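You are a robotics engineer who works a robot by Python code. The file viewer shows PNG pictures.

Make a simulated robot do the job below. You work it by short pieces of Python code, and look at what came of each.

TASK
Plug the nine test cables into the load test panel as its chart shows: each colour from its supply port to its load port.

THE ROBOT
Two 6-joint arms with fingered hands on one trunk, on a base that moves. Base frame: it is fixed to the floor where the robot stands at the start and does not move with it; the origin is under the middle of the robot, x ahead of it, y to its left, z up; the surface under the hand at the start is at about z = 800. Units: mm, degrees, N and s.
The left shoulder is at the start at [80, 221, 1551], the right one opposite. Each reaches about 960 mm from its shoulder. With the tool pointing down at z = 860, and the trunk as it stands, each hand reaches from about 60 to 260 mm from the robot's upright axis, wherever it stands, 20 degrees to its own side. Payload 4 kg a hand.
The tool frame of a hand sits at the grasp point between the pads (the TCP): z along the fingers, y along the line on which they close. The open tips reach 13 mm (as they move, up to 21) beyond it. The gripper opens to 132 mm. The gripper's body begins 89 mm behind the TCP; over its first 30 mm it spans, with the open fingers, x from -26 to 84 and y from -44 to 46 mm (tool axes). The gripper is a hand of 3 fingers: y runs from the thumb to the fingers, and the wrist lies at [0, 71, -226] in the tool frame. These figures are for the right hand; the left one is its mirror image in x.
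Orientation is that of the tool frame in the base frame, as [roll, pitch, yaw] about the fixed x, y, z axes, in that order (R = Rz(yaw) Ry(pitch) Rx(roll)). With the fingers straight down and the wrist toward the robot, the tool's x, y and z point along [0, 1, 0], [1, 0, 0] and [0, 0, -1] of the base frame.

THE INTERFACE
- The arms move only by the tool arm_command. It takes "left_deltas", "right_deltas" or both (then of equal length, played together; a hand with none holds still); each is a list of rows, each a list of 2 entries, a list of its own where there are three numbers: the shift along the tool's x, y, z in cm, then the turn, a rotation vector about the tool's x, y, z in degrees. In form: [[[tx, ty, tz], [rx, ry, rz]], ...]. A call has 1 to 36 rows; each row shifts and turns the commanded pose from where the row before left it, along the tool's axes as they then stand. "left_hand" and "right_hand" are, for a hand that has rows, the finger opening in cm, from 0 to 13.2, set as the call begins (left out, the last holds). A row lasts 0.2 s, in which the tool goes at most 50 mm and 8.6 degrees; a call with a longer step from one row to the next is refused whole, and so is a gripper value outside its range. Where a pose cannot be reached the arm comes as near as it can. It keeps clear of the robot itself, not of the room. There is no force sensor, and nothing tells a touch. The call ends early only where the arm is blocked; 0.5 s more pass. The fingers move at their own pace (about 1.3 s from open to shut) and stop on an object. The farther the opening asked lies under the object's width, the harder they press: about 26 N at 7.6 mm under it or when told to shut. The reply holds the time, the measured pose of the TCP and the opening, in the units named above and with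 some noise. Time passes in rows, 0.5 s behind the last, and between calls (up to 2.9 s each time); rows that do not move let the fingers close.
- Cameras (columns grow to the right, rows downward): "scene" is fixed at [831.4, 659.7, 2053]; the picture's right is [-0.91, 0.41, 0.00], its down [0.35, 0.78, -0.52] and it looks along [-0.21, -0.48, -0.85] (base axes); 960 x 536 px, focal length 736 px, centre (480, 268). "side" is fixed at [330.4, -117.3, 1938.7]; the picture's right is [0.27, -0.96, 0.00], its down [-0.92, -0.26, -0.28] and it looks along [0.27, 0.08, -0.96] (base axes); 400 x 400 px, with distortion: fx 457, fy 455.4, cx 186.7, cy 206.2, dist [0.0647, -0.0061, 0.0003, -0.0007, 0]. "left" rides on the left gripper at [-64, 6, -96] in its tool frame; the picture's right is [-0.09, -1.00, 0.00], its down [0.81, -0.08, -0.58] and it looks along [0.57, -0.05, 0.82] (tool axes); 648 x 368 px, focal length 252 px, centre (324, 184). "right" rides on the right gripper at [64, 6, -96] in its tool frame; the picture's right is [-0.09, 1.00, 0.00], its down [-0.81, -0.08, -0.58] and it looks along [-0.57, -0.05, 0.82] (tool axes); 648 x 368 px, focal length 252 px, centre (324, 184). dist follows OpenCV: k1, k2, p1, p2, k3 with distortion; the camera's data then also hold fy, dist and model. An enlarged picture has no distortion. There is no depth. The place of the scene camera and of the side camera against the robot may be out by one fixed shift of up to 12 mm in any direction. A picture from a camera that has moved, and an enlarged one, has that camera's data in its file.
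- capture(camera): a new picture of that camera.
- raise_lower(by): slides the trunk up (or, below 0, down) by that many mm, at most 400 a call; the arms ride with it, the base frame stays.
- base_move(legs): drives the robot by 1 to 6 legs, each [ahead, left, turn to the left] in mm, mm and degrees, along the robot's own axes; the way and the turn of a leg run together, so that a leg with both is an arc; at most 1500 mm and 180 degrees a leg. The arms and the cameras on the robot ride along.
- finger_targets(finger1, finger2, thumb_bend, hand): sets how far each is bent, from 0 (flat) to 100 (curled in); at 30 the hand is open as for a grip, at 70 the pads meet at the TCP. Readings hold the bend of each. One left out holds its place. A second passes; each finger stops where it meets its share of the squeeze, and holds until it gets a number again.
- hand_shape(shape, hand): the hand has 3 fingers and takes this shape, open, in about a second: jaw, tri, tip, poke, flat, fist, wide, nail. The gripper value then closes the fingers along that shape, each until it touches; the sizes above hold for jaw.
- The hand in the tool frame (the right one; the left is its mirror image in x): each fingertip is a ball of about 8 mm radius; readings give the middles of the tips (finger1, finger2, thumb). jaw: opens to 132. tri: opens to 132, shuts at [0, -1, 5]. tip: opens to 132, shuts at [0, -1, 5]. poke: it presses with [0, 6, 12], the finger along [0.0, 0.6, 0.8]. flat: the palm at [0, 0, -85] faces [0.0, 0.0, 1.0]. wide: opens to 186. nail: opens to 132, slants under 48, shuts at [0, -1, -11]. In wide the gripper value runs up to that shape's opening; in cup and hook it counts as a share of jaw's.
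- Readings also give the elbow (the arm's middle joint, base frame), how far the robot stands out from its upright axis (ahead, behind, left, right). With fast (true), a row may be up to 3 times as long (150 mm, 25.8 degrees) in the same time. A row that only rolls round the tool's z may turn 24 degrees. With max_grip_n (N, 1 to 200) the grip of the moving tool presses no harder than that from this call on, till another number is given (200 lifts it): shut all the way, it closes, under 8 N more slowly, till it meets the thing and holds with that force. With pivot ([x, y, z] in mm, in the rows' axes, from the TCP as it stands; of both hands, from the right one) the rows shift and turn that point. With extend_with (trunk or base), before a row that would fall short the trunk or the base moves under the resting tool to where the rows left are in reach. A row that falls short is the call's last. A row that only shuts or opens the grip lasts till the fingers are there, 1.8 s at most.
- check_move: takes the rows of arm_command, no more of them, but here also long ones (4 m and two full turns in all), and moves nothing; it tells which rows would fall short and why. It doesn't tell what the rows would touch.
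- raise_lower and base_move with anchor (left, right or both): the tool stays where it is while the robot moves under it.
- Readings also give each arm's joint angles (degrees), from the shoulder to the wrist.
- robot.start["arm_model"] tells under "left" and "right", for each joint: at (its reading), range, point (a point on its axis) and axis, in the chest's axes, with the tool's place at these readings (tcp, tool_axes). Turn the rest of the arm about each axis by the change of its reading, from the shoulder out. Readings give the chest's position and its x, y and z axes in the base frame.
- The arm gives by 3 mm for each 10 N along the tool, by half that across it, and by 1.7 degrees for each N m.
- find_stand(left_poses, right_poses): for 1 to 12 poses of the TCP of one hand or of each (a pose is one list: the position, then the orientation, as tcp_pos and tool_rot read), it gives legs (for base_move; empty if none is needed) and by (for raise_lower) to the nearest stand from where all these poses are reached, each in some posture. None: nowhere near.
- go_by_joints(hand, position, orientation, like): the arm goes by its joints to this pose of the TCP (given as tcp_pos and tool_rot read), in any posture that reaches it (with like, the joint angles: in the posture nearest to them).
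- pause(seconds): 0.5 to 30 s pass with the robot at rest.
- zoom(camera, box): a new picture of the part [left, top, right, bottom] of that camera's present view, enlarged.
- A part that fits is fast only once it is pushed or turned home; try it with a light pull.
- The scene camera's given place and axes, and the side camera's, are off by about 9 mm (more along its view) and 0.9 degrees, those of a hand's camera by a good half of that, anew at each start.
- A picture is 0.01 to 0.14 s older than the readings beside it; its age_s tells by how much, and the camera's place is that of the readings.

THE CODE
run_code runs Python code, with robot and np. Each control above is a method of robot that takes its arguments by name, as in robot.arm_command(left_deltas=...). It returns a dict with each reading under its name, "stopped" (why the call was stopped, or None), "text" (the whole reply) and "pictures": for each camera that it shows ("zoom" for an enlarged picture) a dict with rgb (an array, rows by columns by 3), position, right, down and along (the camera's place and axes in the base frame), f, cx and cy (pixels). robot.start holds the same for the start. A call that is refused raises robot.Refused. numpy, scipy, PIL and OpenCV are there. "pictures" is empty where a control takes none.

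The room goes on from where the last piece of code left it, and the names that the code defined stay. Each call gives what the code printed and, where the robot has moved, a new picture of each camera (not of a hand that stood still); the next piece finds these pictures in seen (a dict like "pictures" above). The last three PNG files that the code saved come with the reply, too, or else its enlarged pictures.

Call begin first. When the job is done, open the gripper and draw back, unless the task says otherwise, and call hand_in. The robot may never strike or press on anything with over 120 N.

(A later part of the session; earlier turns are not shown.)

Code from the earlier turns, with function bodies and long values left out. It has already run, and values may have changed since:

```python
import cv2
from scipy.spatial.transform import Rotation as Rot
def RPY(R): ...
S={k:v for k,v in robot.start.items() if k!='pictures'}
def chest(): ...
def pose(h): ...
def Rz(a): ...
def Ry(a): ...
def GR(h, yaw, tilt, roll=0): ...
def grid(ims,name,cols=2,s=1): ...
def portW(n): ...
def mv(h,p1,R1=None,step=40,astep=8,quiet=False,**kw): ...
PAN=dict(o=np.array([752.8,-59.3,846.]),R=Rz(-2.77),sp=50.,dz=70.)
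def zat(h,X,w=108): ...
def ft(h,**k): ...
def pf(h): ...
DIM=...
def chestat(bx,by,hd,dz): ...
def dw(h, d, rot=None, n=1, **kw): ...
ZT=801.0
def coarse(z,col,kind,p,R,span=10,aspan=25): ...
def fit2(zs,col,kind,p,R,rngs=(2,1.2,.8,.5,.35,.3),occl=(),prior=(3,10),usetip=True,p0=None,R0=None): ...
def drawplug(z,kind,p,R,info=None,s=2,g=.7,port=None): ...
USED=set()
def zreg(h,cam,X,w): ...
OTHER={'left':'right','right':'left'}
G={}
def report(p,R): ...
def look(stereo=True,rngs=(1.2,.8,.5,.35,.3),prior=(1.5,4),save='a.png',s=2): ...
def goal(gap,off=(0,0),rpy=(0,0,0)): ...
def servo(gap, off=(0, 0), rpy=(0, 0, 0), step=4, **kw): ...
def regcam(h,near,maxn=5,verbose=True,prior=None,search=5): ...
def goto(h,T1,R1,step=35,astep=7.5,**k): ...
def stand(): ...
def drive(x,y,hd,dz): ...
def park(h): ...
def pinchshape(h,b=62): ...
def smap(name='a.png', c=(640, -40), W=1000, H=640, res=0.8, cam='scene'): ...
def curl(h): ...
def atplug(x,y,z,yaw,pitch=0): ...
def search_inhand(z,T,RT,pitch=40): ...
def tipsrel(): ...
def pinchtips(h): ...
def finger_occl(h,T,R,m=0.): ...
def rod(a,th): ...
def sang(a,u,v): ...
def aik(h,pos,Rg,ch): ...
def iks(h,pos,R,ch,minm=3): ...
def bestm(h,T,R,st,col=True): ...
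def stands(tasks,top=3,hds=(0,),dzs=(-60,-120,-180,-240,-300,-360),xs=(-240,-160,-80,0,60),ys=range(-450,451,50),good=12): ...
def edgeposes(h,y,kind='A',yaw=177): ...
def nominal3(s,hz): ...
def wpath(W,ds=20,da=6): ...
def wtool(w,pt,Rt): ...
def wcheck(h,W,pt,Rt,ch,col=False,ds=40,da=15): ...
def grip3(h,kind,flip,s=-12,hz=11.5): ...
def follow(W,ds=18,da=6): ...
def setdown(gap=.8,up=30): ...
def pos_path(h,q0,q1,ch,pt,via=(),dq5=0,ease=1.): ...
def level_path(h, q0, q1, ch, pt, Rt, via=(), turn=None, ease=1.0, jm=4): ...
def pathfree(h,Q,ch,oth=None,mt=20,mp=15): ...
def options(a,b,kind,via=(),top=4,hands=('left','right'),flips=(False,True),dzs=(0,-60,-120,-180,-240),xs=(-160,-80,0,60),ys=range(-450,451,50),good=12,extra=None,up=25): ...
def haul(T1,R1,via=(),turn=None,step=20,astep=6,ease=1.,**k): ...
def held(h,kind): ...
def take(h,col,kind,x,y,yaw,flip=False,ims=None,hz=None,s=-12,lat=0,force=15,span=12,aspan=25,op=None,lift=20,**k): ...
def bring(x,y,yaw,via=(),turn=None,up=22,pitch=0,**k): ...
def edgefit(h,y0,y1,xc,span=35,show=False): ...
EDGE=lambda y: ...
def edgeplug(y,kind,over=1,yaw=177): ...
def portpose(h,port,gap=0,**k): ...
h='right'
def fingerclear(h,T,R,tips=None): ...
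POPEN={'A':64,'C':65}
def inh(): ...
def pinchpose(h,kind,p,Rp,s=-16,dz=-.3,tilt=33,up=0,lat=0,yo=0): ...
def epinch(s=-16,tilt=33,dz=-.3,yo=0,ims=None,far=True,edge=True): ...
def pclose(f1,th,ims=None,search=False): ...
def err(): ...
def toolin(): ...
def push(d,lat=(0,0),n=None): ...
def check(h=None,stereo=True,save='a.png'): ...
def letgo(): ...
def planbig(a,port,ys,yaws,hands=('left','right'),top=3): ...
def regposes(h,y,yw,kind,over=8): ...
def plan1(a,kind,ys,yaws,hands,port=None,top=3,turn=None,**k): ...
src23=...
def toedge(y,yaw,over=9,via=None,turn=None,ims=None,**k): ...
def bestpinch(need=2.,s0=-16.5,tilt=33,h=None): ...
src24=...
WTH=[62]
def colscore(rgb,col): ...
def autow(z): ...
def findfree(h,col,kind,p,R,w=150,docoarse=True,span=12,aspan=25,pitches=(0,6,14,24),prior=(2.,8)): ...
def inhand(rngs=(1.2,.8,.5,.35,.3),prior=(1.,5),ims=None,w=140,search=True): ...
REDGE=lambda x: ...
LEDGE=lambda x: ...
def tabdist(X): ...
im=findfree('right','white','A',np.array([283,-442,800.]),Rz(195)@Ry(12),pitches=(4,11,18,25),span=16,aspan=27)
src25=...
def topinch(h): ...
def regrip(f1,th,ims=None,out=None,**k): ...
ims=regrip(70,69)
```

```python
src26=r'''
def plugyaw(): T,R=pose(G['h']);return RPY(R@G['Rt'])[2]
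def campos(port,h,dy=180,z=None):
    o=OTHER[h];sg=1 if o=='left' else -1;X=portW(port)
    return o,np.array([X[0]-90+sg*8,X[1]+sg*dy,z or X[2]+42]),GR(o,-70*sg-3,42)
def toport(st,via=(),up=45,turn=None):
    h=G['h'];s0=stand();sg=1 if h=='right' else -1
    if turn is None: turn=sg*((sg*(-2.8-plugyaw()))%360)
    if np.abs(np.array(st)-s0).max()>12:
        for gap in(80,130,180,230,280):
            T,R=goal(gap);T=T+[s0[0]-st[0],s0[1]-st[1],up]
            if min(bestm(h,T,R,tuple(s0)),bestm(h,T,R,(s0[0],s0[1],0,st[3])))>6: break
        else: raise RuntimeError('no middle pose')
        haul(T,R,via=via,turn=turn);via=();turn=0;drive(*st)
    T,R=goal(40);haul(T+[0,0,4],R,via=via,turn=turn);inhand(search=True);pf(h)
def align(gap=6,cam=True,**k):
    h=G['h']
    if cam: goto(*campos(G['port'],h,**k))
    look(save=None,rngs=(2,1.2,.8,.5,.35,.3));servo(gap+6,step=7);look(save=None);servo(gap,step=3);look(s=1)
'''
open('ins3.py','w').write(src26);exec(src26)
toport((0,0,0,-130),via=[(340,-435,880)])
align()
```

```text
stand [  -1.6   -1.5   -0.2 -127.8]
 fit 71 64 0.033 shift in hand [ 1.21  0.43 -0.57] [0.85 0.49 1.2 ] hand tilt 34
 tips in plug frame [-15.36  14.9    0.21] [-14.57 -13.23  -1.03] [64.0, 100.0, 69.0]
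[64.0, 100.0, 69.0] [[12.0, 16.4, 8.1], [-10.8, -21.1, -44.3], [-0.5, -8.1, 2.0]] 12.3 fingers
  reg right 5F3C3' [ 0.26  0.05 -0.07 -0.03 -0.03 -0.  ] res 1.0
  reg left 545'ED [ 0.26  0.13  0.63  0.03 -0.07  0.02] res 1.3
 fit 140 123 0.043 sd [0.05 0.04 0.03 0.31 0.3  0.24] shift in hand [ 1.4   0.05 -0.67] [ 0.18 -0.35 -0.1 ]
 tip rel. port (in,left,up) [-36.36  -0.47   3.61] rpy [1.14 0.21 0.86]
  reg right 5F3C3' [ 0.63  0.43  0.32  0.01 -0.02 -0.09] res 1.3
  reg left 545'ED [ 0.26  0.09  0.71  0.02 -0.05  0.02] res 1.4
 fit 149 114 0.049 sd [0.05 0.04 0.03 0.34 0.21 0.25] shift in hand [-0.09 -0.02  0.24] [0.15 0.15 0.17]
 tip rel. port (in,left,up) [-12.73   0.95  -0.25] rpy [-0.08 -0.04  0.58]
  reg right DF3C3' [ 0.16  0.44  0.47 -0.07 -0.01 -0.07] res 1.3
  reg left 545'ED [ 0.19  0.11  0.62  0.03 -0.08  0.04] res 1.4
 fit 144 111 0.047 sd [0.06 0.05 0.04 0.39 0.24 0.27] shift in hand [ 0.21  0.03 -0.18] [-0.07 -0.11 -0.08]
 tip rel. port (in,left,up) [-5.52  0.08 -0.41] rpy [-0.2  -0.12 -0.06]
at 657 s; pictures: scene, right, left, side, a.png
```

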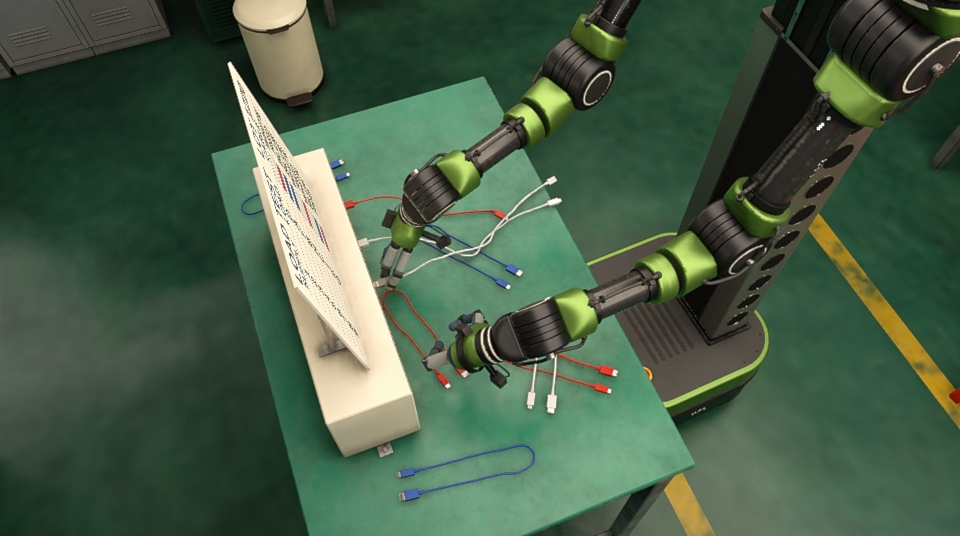

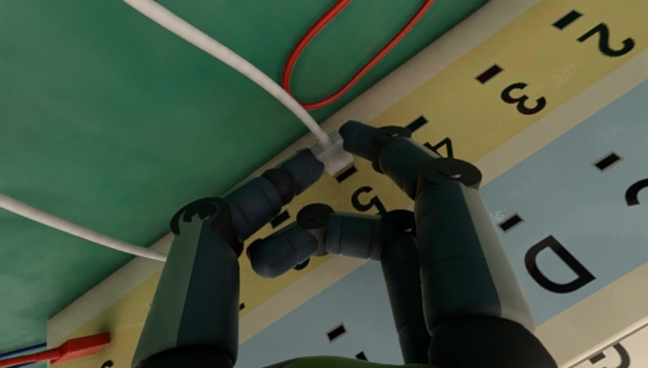

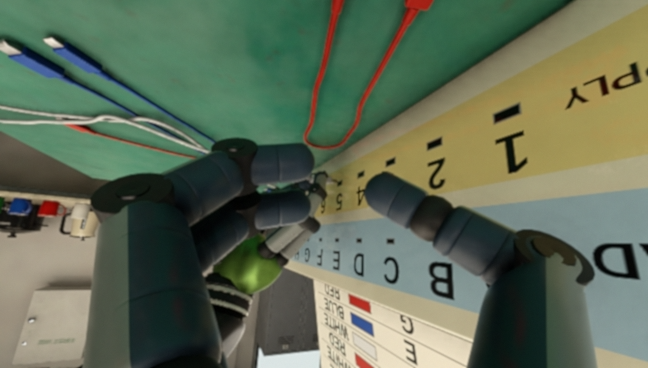

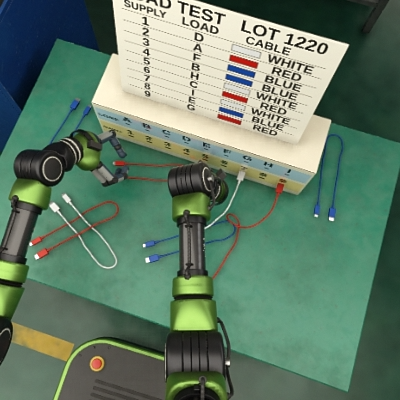

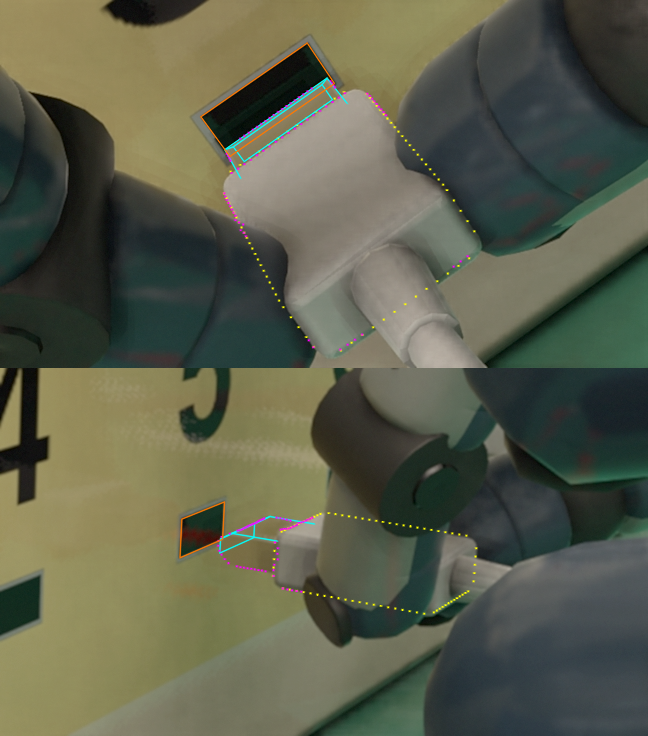

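```python
src27=r'''
import io,contextlib
def qlook(**k):
    b=io.StringIO()
    with contextlib.redirect_stdout(b): look(**k)
    L=b.getvalue().split('\n');G['lastfit']=[l for l in L if l.startswith(' fit')][0];return int(G['lastfit'].split()[2])
def seat(step=3.,maxover=9.5,enter=True,fin=True):
    h,kind=G['h'],G['kind'];home=DIM[kind]['tl']+.2
    if enter:
        servo(-1.5,step=3);qlook(s=1);e,a=err();print(' mouth',e,a)
        if e[0]<-.2 or np.abs(e[1:]).max()>.8 or np.abs(a).max()>3.5: print('check the mouth');return False
        G['t0']=toolin();G['cum']=0;G['e0']=e
    for k in range(9):
        e,a=err();last=e[0]>home-.7;d=2. if last else step
        push(d);G['cum']+=d;n=qlook(s=1,rngs=(2,1.2,.8,.5,.35,.3));e,a=err();mvd=toolin()-G['t0'];G['over']=G['cum']-mvd[0]
        print(' cum %.1f over %.1f'%(G['cum'],G['over']),'tool',mvd,'tip',e,'rpy',a,'inl',n)
        if last and e[0]>home-.6: break
        if G['over']>maxover or (n>25 and np.abs(a).max()>6) or mvd[0]-(e[0]-G['e0'][0])>4.5: print('stop: look at it');return False
    if fin: finish()
    return True
def finish():
    push(-(G['over']-.5),n=3);USED.add(G['port']);letgo();G['p'],G['R']=portW(G['port'])+PAN['R'][:,0]*.2,PAN['R'].copy();check()
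'''
open('ins4.py','w').write(src27);exec(src27)
seat()
```

```text
mouth [ 1.38 -0.46 -0.05] [-0.65  1.2   0.03]
 cum 3.0 over 1.3 tool [ 1.75  0.02 -0.38] tip [ 2.23 -0.21 -0.17] rpy [-0.21  1.57  1.08] inl 66
 cum 6.0 over 2.7 tool [ 3.32  0.27 -0.39] tip [ 3.16 -0.08 -0.09] rpy [-0.42  1.88  0.62] inl 59
 cum 9.0 over 4.0 tool [ 4.97  0.24 -0.93] tip [ 4.35 -0.06 -0.07] rpy [-0.21  0.78  0.71] inl 47
 cum 12.0 over 2.8 tool [ 9.15  0.27 -0.68] tip [ 8.49 -0.02 -0.17] rpy [0.2  1.75 0.79] inl 44
 cum 15.0 over 5.2 tool [ 9.77  0.4  -0.6 ] tip [ 8.54 -0.12  0.08] rpy [0.11 1.7  0.34] inl 44
 cum 17.0 over 6.5 tool [10.52  0.48 -0.83] tip [ 9.6   0.17 -1.39] rpy [-0.29  2.93  0.55] inl 23
 free fit 156 115 0.022
 tip rel. port (in,left,up) [ 9.34 -0.12  0.12] rpy [ 0.16 -0.18  0.08]
at 665 s; pictures: scene, right, side, a.png
```

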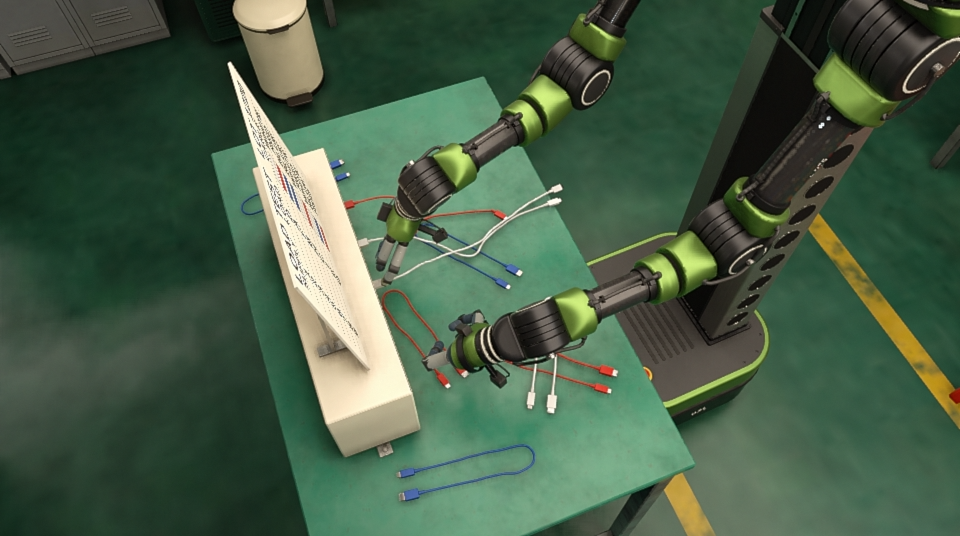

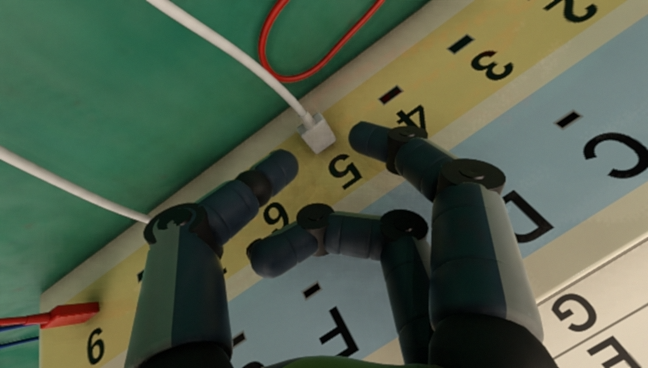

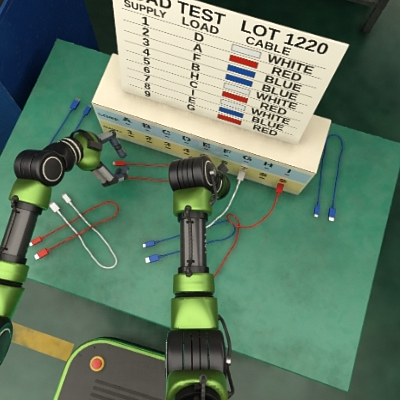

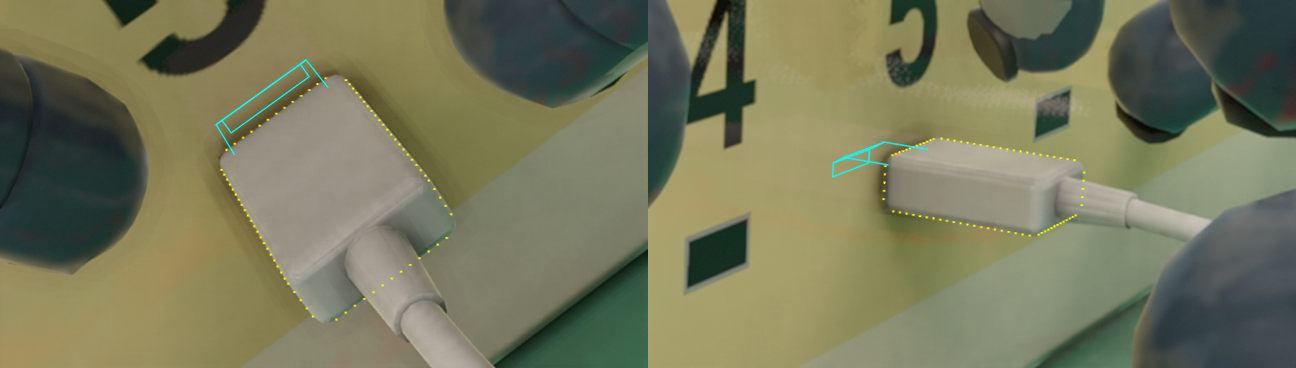

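```python
def retire():
    h=G['h'];dw(h,PAN['R']@[-40,0,55],n=3);o=OTHER[h]
    if pose(o)[0][0]>600: dw(o,[-30,0,50],n=3)
    park(h);park(o)
retire();smap()
plan1((701,-409,180),'A',(-440,-400),(187,182),('right',))
plan1((701,-409,180),'A',(-440,-400),(187,182),('right',),port='8')
print(options((701,-409,180),(EDGE(-430)-32,-430,186),'A',hands=('right',)))
```

```text
-440 187 [('right', False, (0, -400, 0, -240), 7, 0), ('right', False, (0, -350, 0, -240), 6, 0)]
-400 182 [('right', False, (0, -350, 0, -240), 12, 0), ('right', False, (0, -300, 0, -240), 8, 0)]
-440 187 []
-400 182 [('right', False, (60, -150, 0, -120), 4, 0)]
[('right', False, (0, -350, 0, -240), 13, 0), ('right', False, (0, -300, 0, -240), 7, 0)]
at 675 s; pictures: scene, right, left, side, a.png
```

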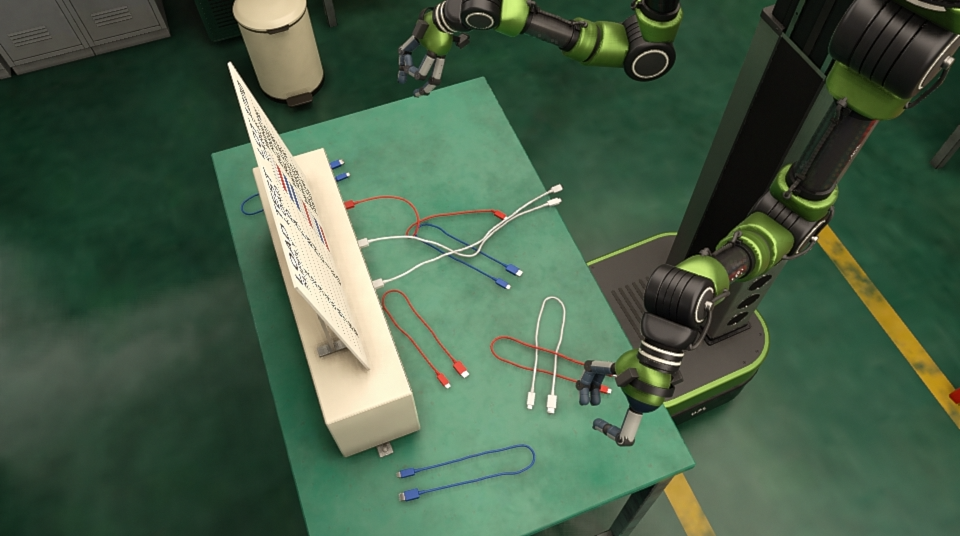

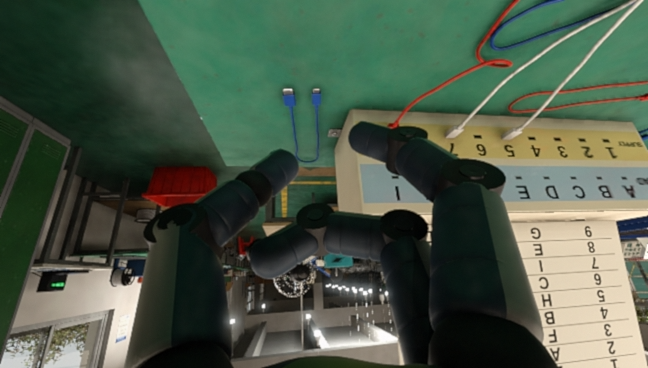

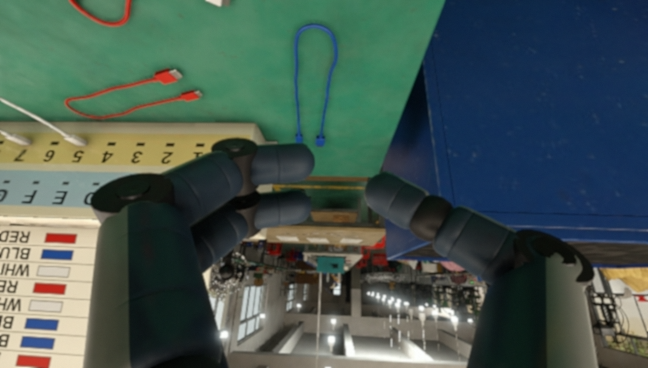

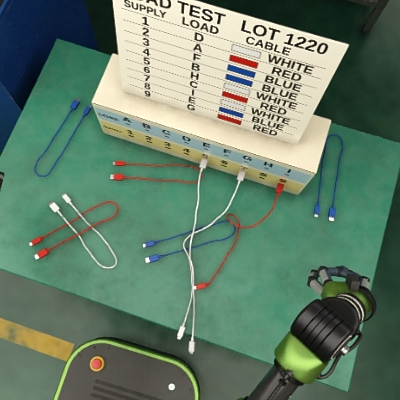

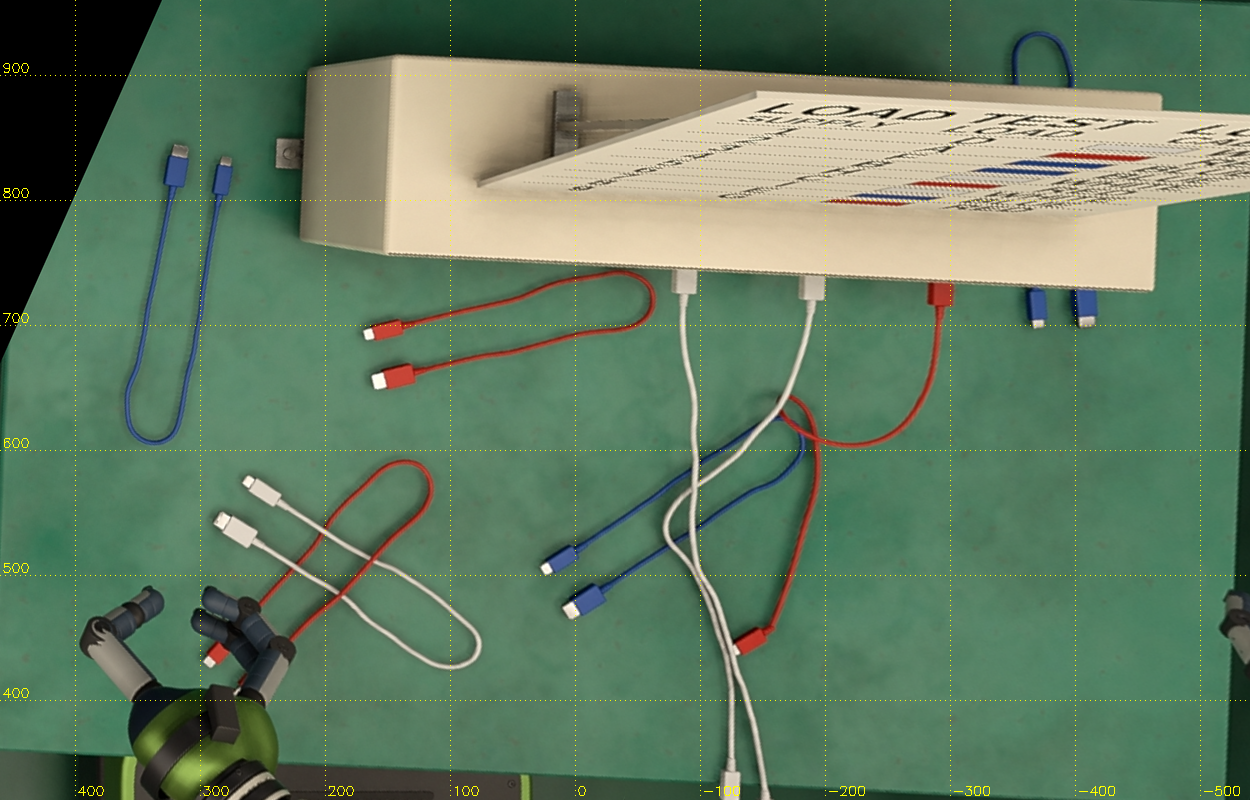

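```python
drive(0,-350,0,-240)
ims=take('right','blue','A',713,-409,180)
toedge(-425,186,over=8,via=[(600,-395,830),(420,-408,828)],ims=ims)
grid(ims,'a.png',2)
```

```text
stand [  -0.6 -346.6   -0.2 -239.7]
 plug [ 708.2  -406.11  804.78] [  -1.59    0.55 -176.03] score 0.86 145 106 0.046 low -0.4
 plug [ 707.5  -405.07  804.34] [   0.03    0.4  -175.79] score 0.00 142 124 0.049 low -0.6
 hz 13.4 width 7.4 -> 6.7
 width 6.7
 plug [ 282.48 -420.53  793.48] [ -0.9   18.44 178.61] 136 126 0.034 rear: beyond edge 10.4, above table 0.1
 best pinch (-16.5, 0, 4.1)
at 711 s; pictures: scene, right, left, side, a.png
```

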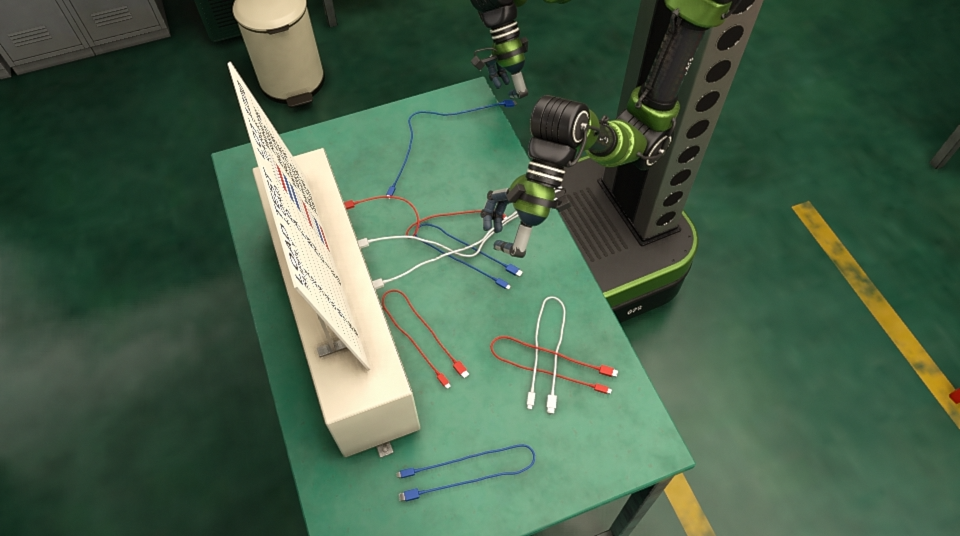

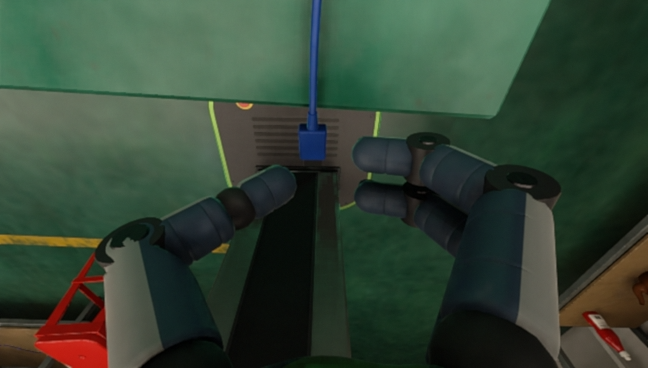

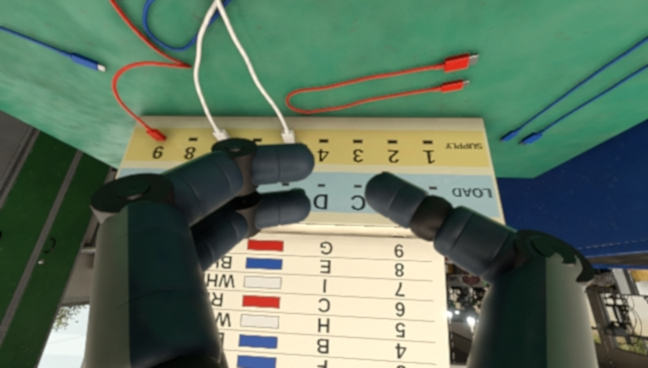

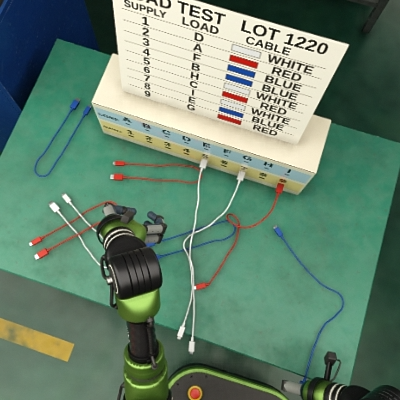

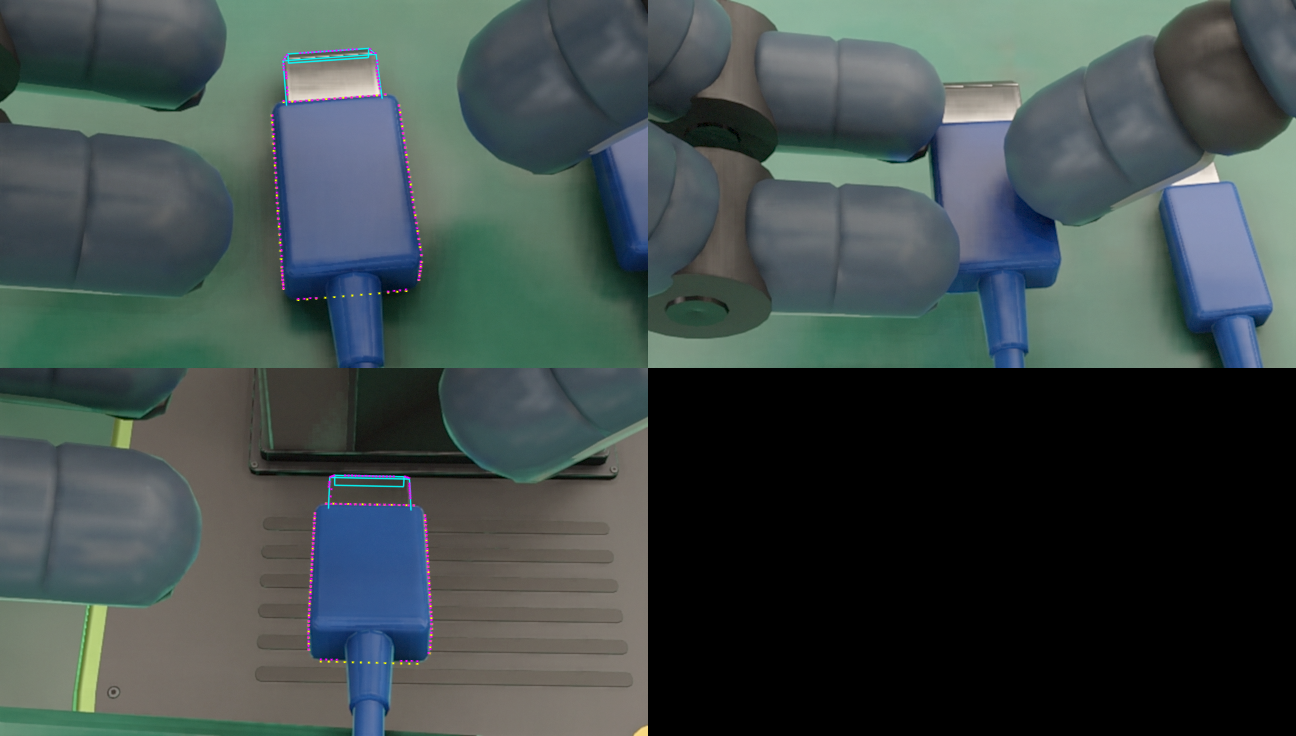

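```python
def regrip(f1,th,ims=None,out=None,s0=-17.5,**k):
    h=G['h'];ims=[] if ims is None else ims;topinch(h);s,yo,c=bestpinch(s0=s0)
    epinch(s=s,yo=yo,ims=ims,**k);pclose(f1,th,ims,search=True)
    out=np.array([-1,0,0.]) if out is None else np.array(out,float)
    dw(h,out*3+[0,0,14],n=3);dw(h,-out*3+[0,0,30],n=3);inhand(ims=ims);pf(h)
    if G['inf']['inl']<30: grid(ims,'b.png',2);raise RuntimeError('grip unclear')
    return ims
def portstands(**k): h=G['h'];return stands([(h,*goal(40)),(h,*goal(-9)),campos(G['port'],h)],**k)
ims=regrip(70,69);grid(ims,'b.png',2)
G['port']='8';st=portstands();print(st)
toport(st[0][0],via=[(340,-425,880)])
align()
```

```text
plug [ 283.75 -420.42  793.49] [ -1.89  18.96 177.91] 100 97 0.035 rear: beyond edge 9.2, above table 0.3
 finger clearance [7.97 3.05]
 plug [ 282.87 -421.04  793.65] [ -1.76  18.82 177.83] 84 74 0.029 rear: beyond edge 10.1, above table 0.4
 err [-0.55 -0.5   0.36]
 tips in plug frame [-15.57  19.5    0.25] [-17.89 -19.29  -1.64] [64.0, 100.0, 65.0]
[65.0, 100.0, 68.0] [[12.0, 14.7, 8.1], [-11.3, -20.5, -43.6], [-0.3, -10.4, 3.5]] 12.3 fingers
 fit 80 69 0.048 shift in hand [ 1.35 -1.72 -0.01] [-11.86   1.59  -6.01] hand tilt 34
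 tips in plug frame [-16.87  14.33  -0.32] [-16.68 -13.92  -2.34] [65.0, 100.0, 68.0]
 fit 72 67 0.03 shift in hand [0.31 0.21 1.78] [-6.26 -2.45 -2.98] hand tilt 30
 tips in plug frame [-17.18  14.48  -0.12] [-16.68 -12.7   -2.46] [64.0, 100.0, 68.0]
[64.0, 100.0, 68.0] [[12.0, 15.7, 9.1], [-11.3, -20.5, -43.6], [-0.1, -7.7, 2.0]] 12.4 fingers
[((0, -200, 0, -240), 14), ((0, -150, 0, -240), 14), ((0, -100, 0, -240), 15)]
Traceback (most recent call last):
  File "code118", line 11, in <module>
    toport(st[0][0],via=[(340,-425,880)])
    ~~~~~~^^^^^^^^^^^^^^^^^^^^^^^^^^^^^^^
RuntimeError: no middle pose
at 722 s; pictures: scene, right, side, b.png
```

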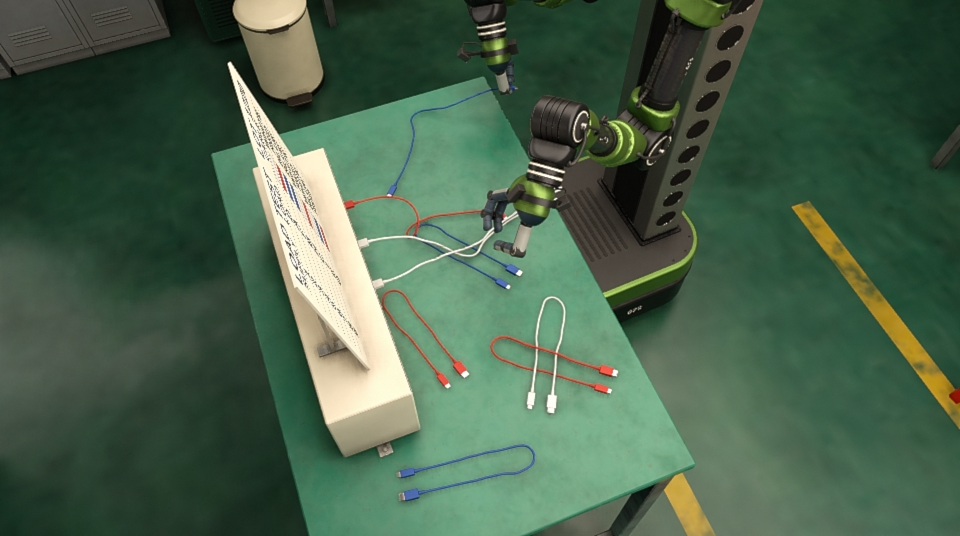

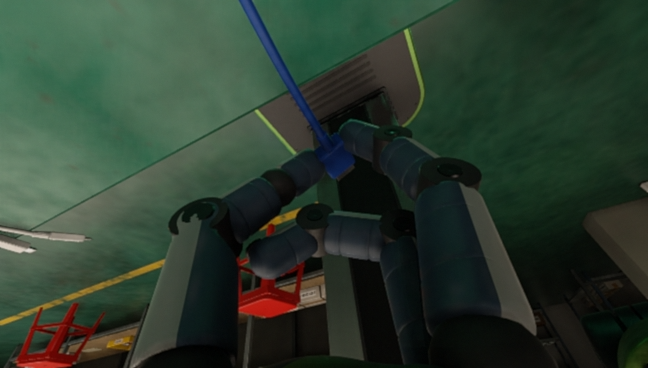

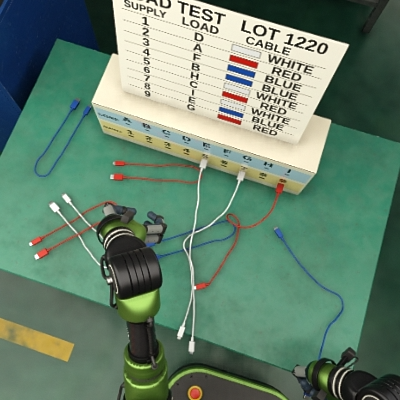

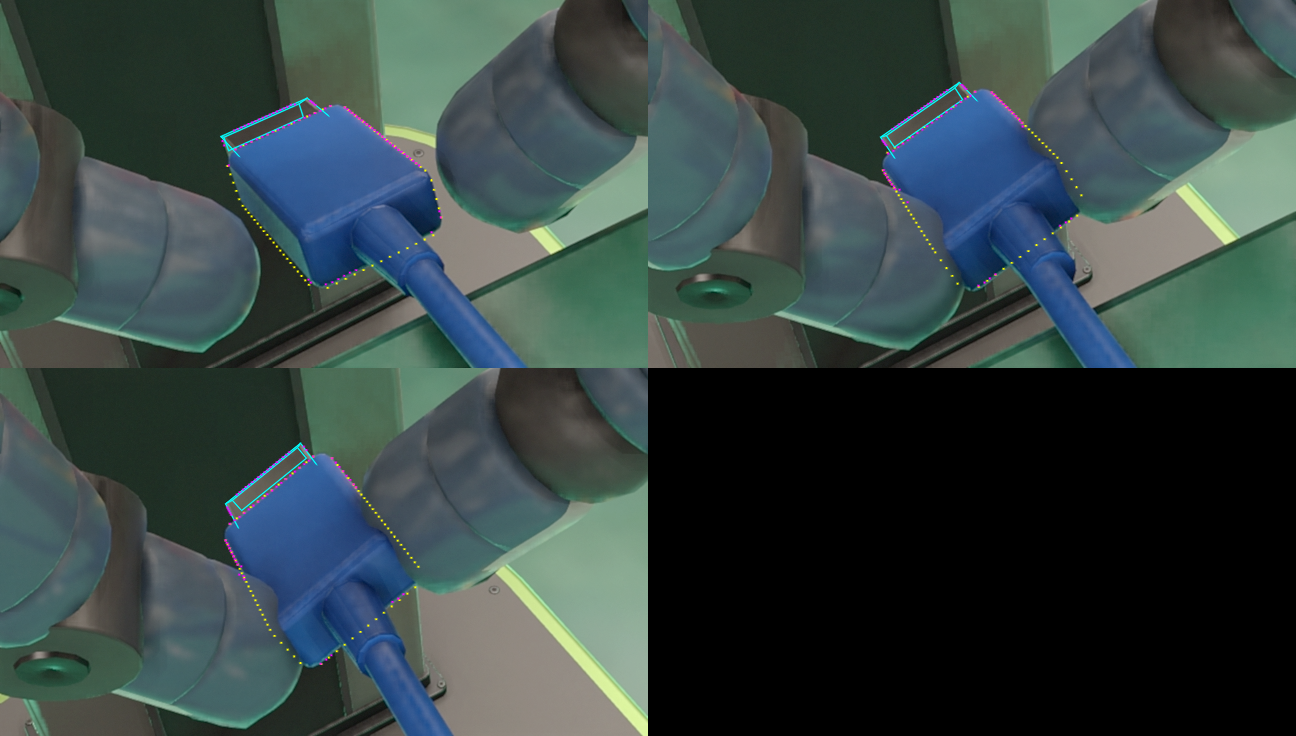

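```python
src28=r'''
def toport(sts=None,via=(),turn=None,ups=(45,30)):
    h=G['h'];s0=stand();sg=1 if h=='right' else -1;ch=chest()
    if turn is None: turn=sg*((sg*(-2.8-plugyaw()))%360)
    sts=sts or [s[0] for s in portstands(top=30,dzs=(-60,-100,-140,-180,-220))];Tn,Rn=pose(h)
    def tryp(T,R,dz):
        c=chestat(s0[0],s0[1],s0[2],dz);a=iks(h,Tn,Rn,c,3);b=iks(h,T,R,c,5)
        if not a or not b: return False
        Q,tl=level_path(h,a[0],b[0],c,G['pt'],G['Rt'],via,turn);return Q is not None and pathfree(h,Q,c)
    def search():
        for st in sts:
            if np.abs(np.array(st)-s0).max()<12:
                T,R=goal(40)
                if tryp(T+[0,0,4],R,s0[3]): return st,None,None,None
                continue
            for up in ups:
                for gap in(80,130,180,230):
                    T,R=goal(gap);T=T+[s0[0]-st[0],s0[1]-st[1],up]
                    if bestm(h,T,R,(s0[0],s0[1],0,st[3]))<6: continue
                    for dz in(st[3],s0[3]):
                        if tryp(T,R,dz): return st,T,R,dz
        raise RuntimeError('no way to the port')
    st,T,R,dz=search();print(' to stand',st)
    if T is not None:
        if abs(dz-s0[3])>8: drive(s0[0],s0[1],s0[2],dz)
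        haul(T,R,via=via,turn=turn);via=();turn=0;drive(*st)
    T,R=goal(40);haul(T+[0,0,4],R,via=via,turn=turn);inhand(search=True);pf(h)
'''
open('ins5.py','w').write(src28);exec(src28)
toport(via=[(340,-425,880)])
align()
```

```text
to stand (0, -200, 0, -220)
 stand [  -0.5 -346.6   -0.2 -220.5]
 stand [   1.8 -205.6   -0.1 -219.9]
 fit 69 59 0.029 shift in hand [ 1.05  0.24 -0.37] [ 0.62 -0.67 -0.01] hand tilt 30
 tips in plug frame [-18.23  14.24   0.3 ] [-17.81 -11.88  -0.71] [64.0, 100.0, 68.0]
[64.0, 100.0, 68.0] [[12.0, 15.7, 9.1], [-11.3, -20.5, -43.6], [0.1, -6.3, 1.5]] 12.1 fingers
  reg right 8I6F6' [ 1.2   0.2   0.63 -0.05 -0.05 -0.04] res 1.5
  reg left 8HGIF [ 0.2   0.32  0.37 -0.01 -0.1   0.02] res 1.0
 fit 131 105 0.035 sd [0.05 0.04 0.03 0.35 0.19 0.32] shift in hand [ 0.35  0.01 -0.06] [0.12 0.9  0.1 ]
 tip rel. port (in,left,up) [-38.09   1.83   4.55] rpy [0.81 0.19 0.14]
  reg right 8I6F6' [ 0.66  0.67  0.6  -0.06 -0.02 -0.14] res 1.7
  reg left 88'HGI [ 0.38  0.13  0.61 -0.   -0.06 -0.02] res 0.8
 fit 128 75 0.038 sd [0.06 0.04 0.04 0.39 0.23 0.32] shift in hand [-0.28 -0.1   0.42] [-0.36 -0.46 -0.03]
 tip rel. port (in,left,up) [-11.37  -0.79   0.34] rpy [-0.23 -0.44 -0.41]
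  reg right 6F6'G'5' [-0.12 -0.05 -0.13  0.07  0.01 -0.07] res 1.8
  reg left 88'HGI [ 0.14  0.35  0.51 -0.   -0.12 -0.  ] res 1.2
 fit 119 63 0.048 sd [0.08 0.04 0.05 0.52 0.26 0.34] shift in hand [ 0.46  0.13 -0.39] [ 2.86 -0.7  -0.39]
 tip rel. port (in,left,up) [-6.92  0.21  0.09] rpy [ 2.6  -1.05 -0.39]
at 743 s; pictures: scene, right, left, side, a.png
```

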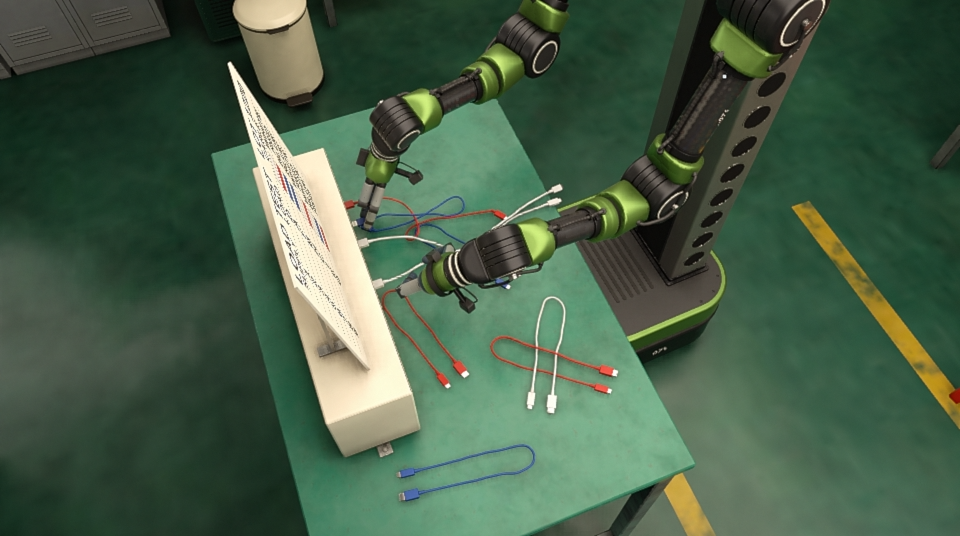

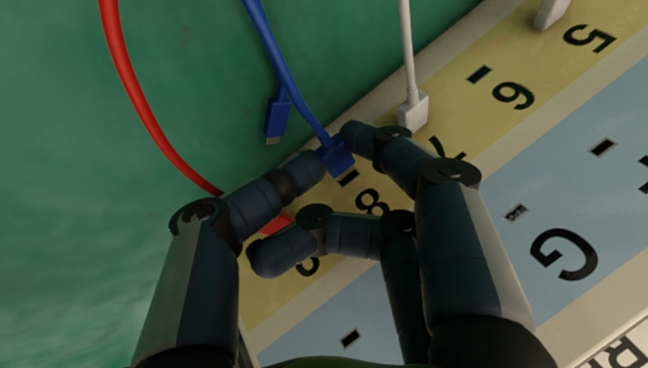

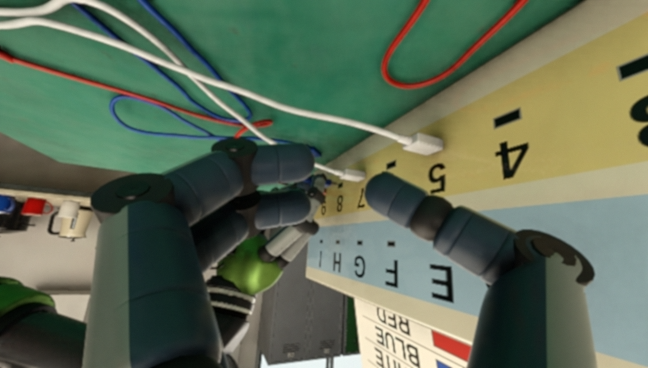

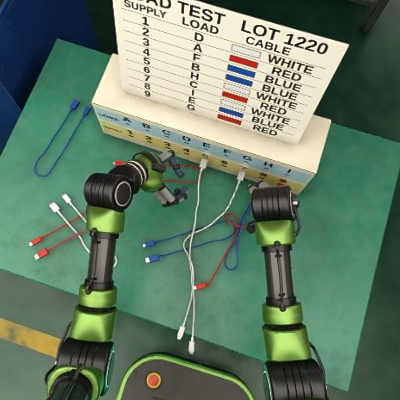

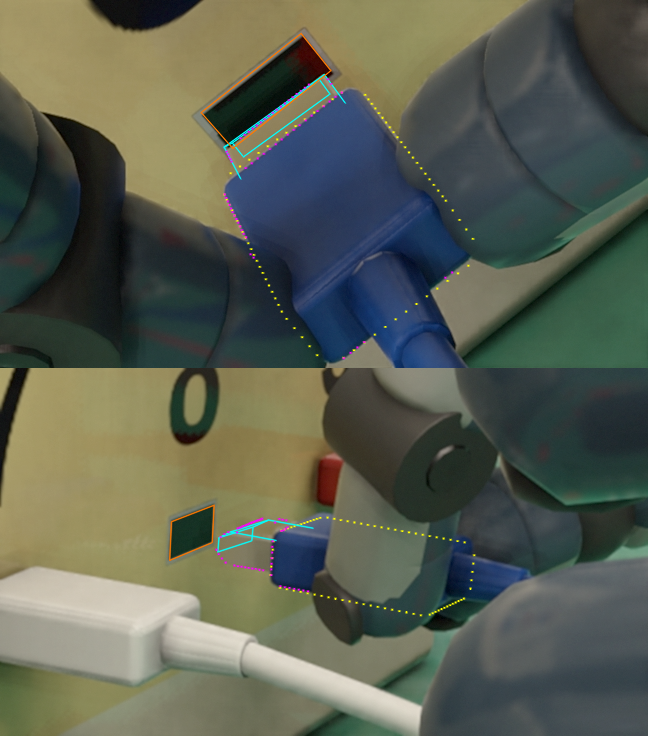

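```python
Rt0=G['Rt']@Rot.from_rotvec([2.86,-.7,-.39],degrees=True).as_matrix().T;G['pt']=G['pt']-Rt0@[.3,.1,-.2];G['Rt']=Rt0
look(s=1,save=None,prior=(.5,.7))
seat()
```

```text
reg right 6F6'G'5' [ 0.16 -0.25 -0.08  0.06 -0.01 -0.01] res 1.5
  reg left 88'HGI [ 0.05  0.4   0.56  0.01 -0.12  0.01] res 1.2
 fit 125 100 0.044 sd [0.06 0.04 0.03 0.33 0.19 0.3 ] shift in hand [ 0.09  0.03 -0.09] [ 0.26  0.12 -0.03]
 tip rel. port (in,left,up) [-6.71  0.09  0.17] rpy [-0.01 -0.28  0.04]
 mouth [1.19 0.54 0.08] [ 0.   -1.13 -0.14]
 cum 3.0 over 1.5 tool [ 1.46 -0.19 -0.07] tip [1.9  0.25 0.01] rpy [-0.2  -0.58 -2.78] inl 41
 cum 6.0 over 2.7 tool [ 3.29 -0.32 -0.52] tip [ 3.81  0.36 -0.44] rpy [ 0.41 -1.07  0.25] inl 46
 cum 9.0 over 4.1 tool [ 4.91 -0.43 -0.82] tip [ 5.02  0.17 -0.45] rpy [ 0.59 -1.82  0.4 ] inl 45
 cum 12.0 over 3.5 tool [ 8.51 -0.14 -0.24] tip [ 7.99 -0.1   0.06] rpy [-0.4  -0.37 -1.28] inl 38
 cum 15.0 over 5.4 tool [ 9.58 -0.41  0.17] tip [ 8.76 -0.33  0.03] rpy [-1.19  0.37 -2.09] inl 35
 cum 17.0 over 6.4 tool [10.56 -0.24 -0.26] tip [ 9.21 -0.22  0.12] rpy [-0.95 -0.46 -1.63] inl 25
 free fit 141 129 0.047
 tip rel. port (in,left,up) [9.56 0.14 0.09] rpy [ 1.25 -0.18 -0.01]
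at 751 s; pictures: scene, right, side, a.png
```

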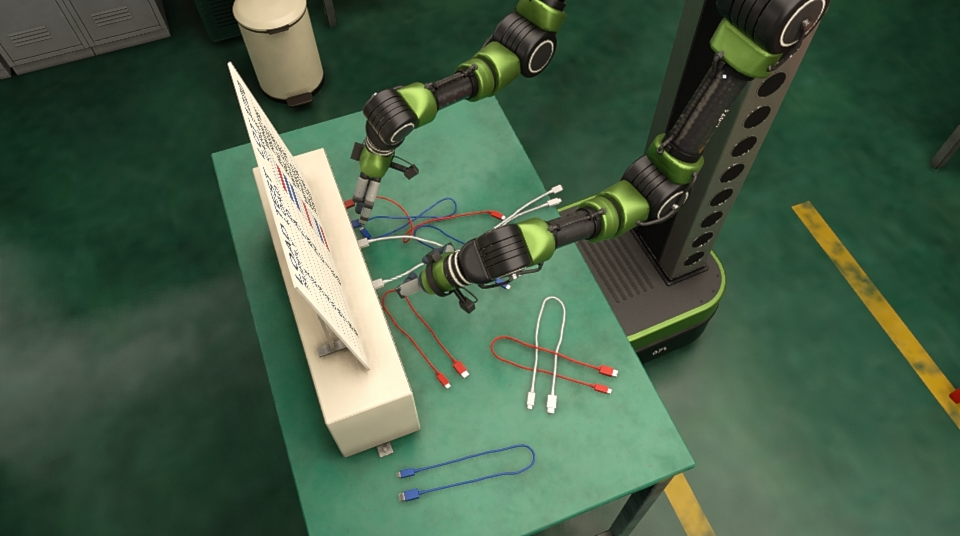

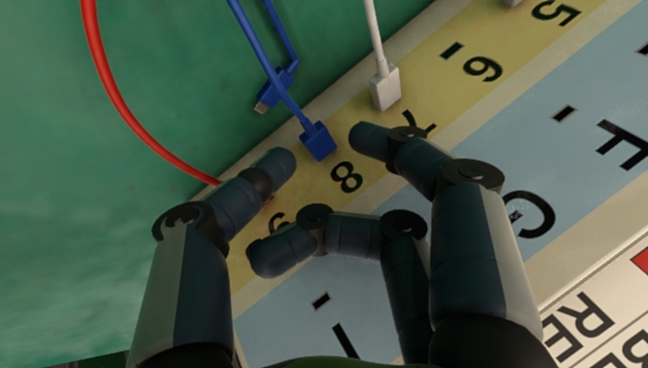

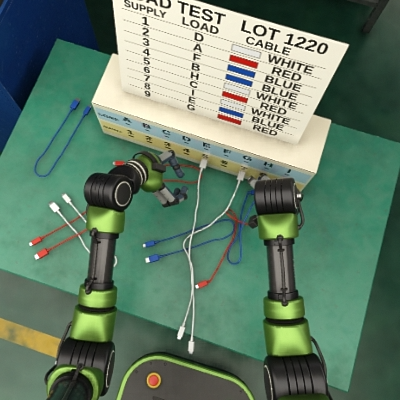

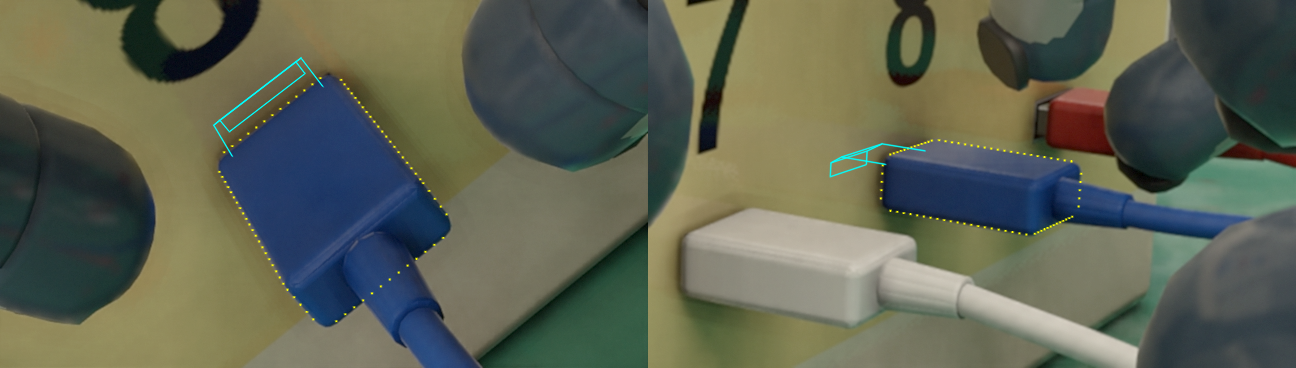

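```python
T,R=pose('right');Tin=T-PAN['R']@[-12,0,22]
for nm,TT in(('now',T),('at home',Tin)):
    th=np.array(S['right_fingertips'][2]);f1=np.array(S['right_fingertips'][0])
    for lab,pts in(('thumb',[th,th+[0,-10,-14],th+[0,-19,-26],[0,-53,-45]]),('f1',[f1,f1+[0,10,-12],f1+[0,20,-24],[12,48,-43]])):
        print(nm,lab,[np.round((TT+R@np.array(p,float)-portW('8'))@PAN['R']).tolist() for p in pts])
dw('right',[0,0,45],n=3)
G8=dict(G)
G.update(port='9',col='red',p=portW('9')-PAN['R'][:,0]*4,R=PAN['R'].copy())
zl=zreg('left',regcam('left',portW('9')),portW('9')-PAN['R'][:,0]*14,60);zr=zreg('right',regcam('right',portW('9')),portW('9')-PAN['R'][:,0]*14,108)
p,Rr,inf=fit2([zl,zr],'red','A',G['p'],G['R'],rngs=(4,2.5,1.2,.8,.5,.3),usetip=False);report(p,Rr);print(inf['n'],inf['inl'])
grid([drawplug(z,'A',p,Rr,None,s=1) for z in(zl,zr)],'a.png',2)
```

```text
now thumb [[-28.0, -23.0, 7.0], [-38.0, -36.0, 13.0], [-46.0, -47.0, 18.0], [-62.0, -65.0, 33.0]]
now f1 [[-27.0, 18.0, 26.0], [-30.0, 23.0, 41.0], [-34.0, 27.0, 55.0], [-45.0, 25.0, 78.0]]
at home thumb [[-16.0, -23.0, -15.0], [-26.0, -36.0, -9.0], [-34.0, -47.0, -4.0], [-50.0, -65.0, 11.0]]
at home f1 [[-15.0, 18.0, 4.0], [-18.0, 23.0, 19.0], [-22.0, 27.0, 33.0], [-33.0, 25.0, 56.0]]
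  reg left H8'GFG' [ 0.33 -0.72  0.03  0.06  0.02 -0.01] res 1.6
  reg right H8'7'6F [ 0.9   0.4   0.65 -0.02 -0.09  0.07] res 1.1
 tip rel. port (in,left,up) [8.26 0.61 0.02] rpy [ 2.51 -0.92  7.44]
192 166
at 752 s; pictures: scene, right, side, a.png
```

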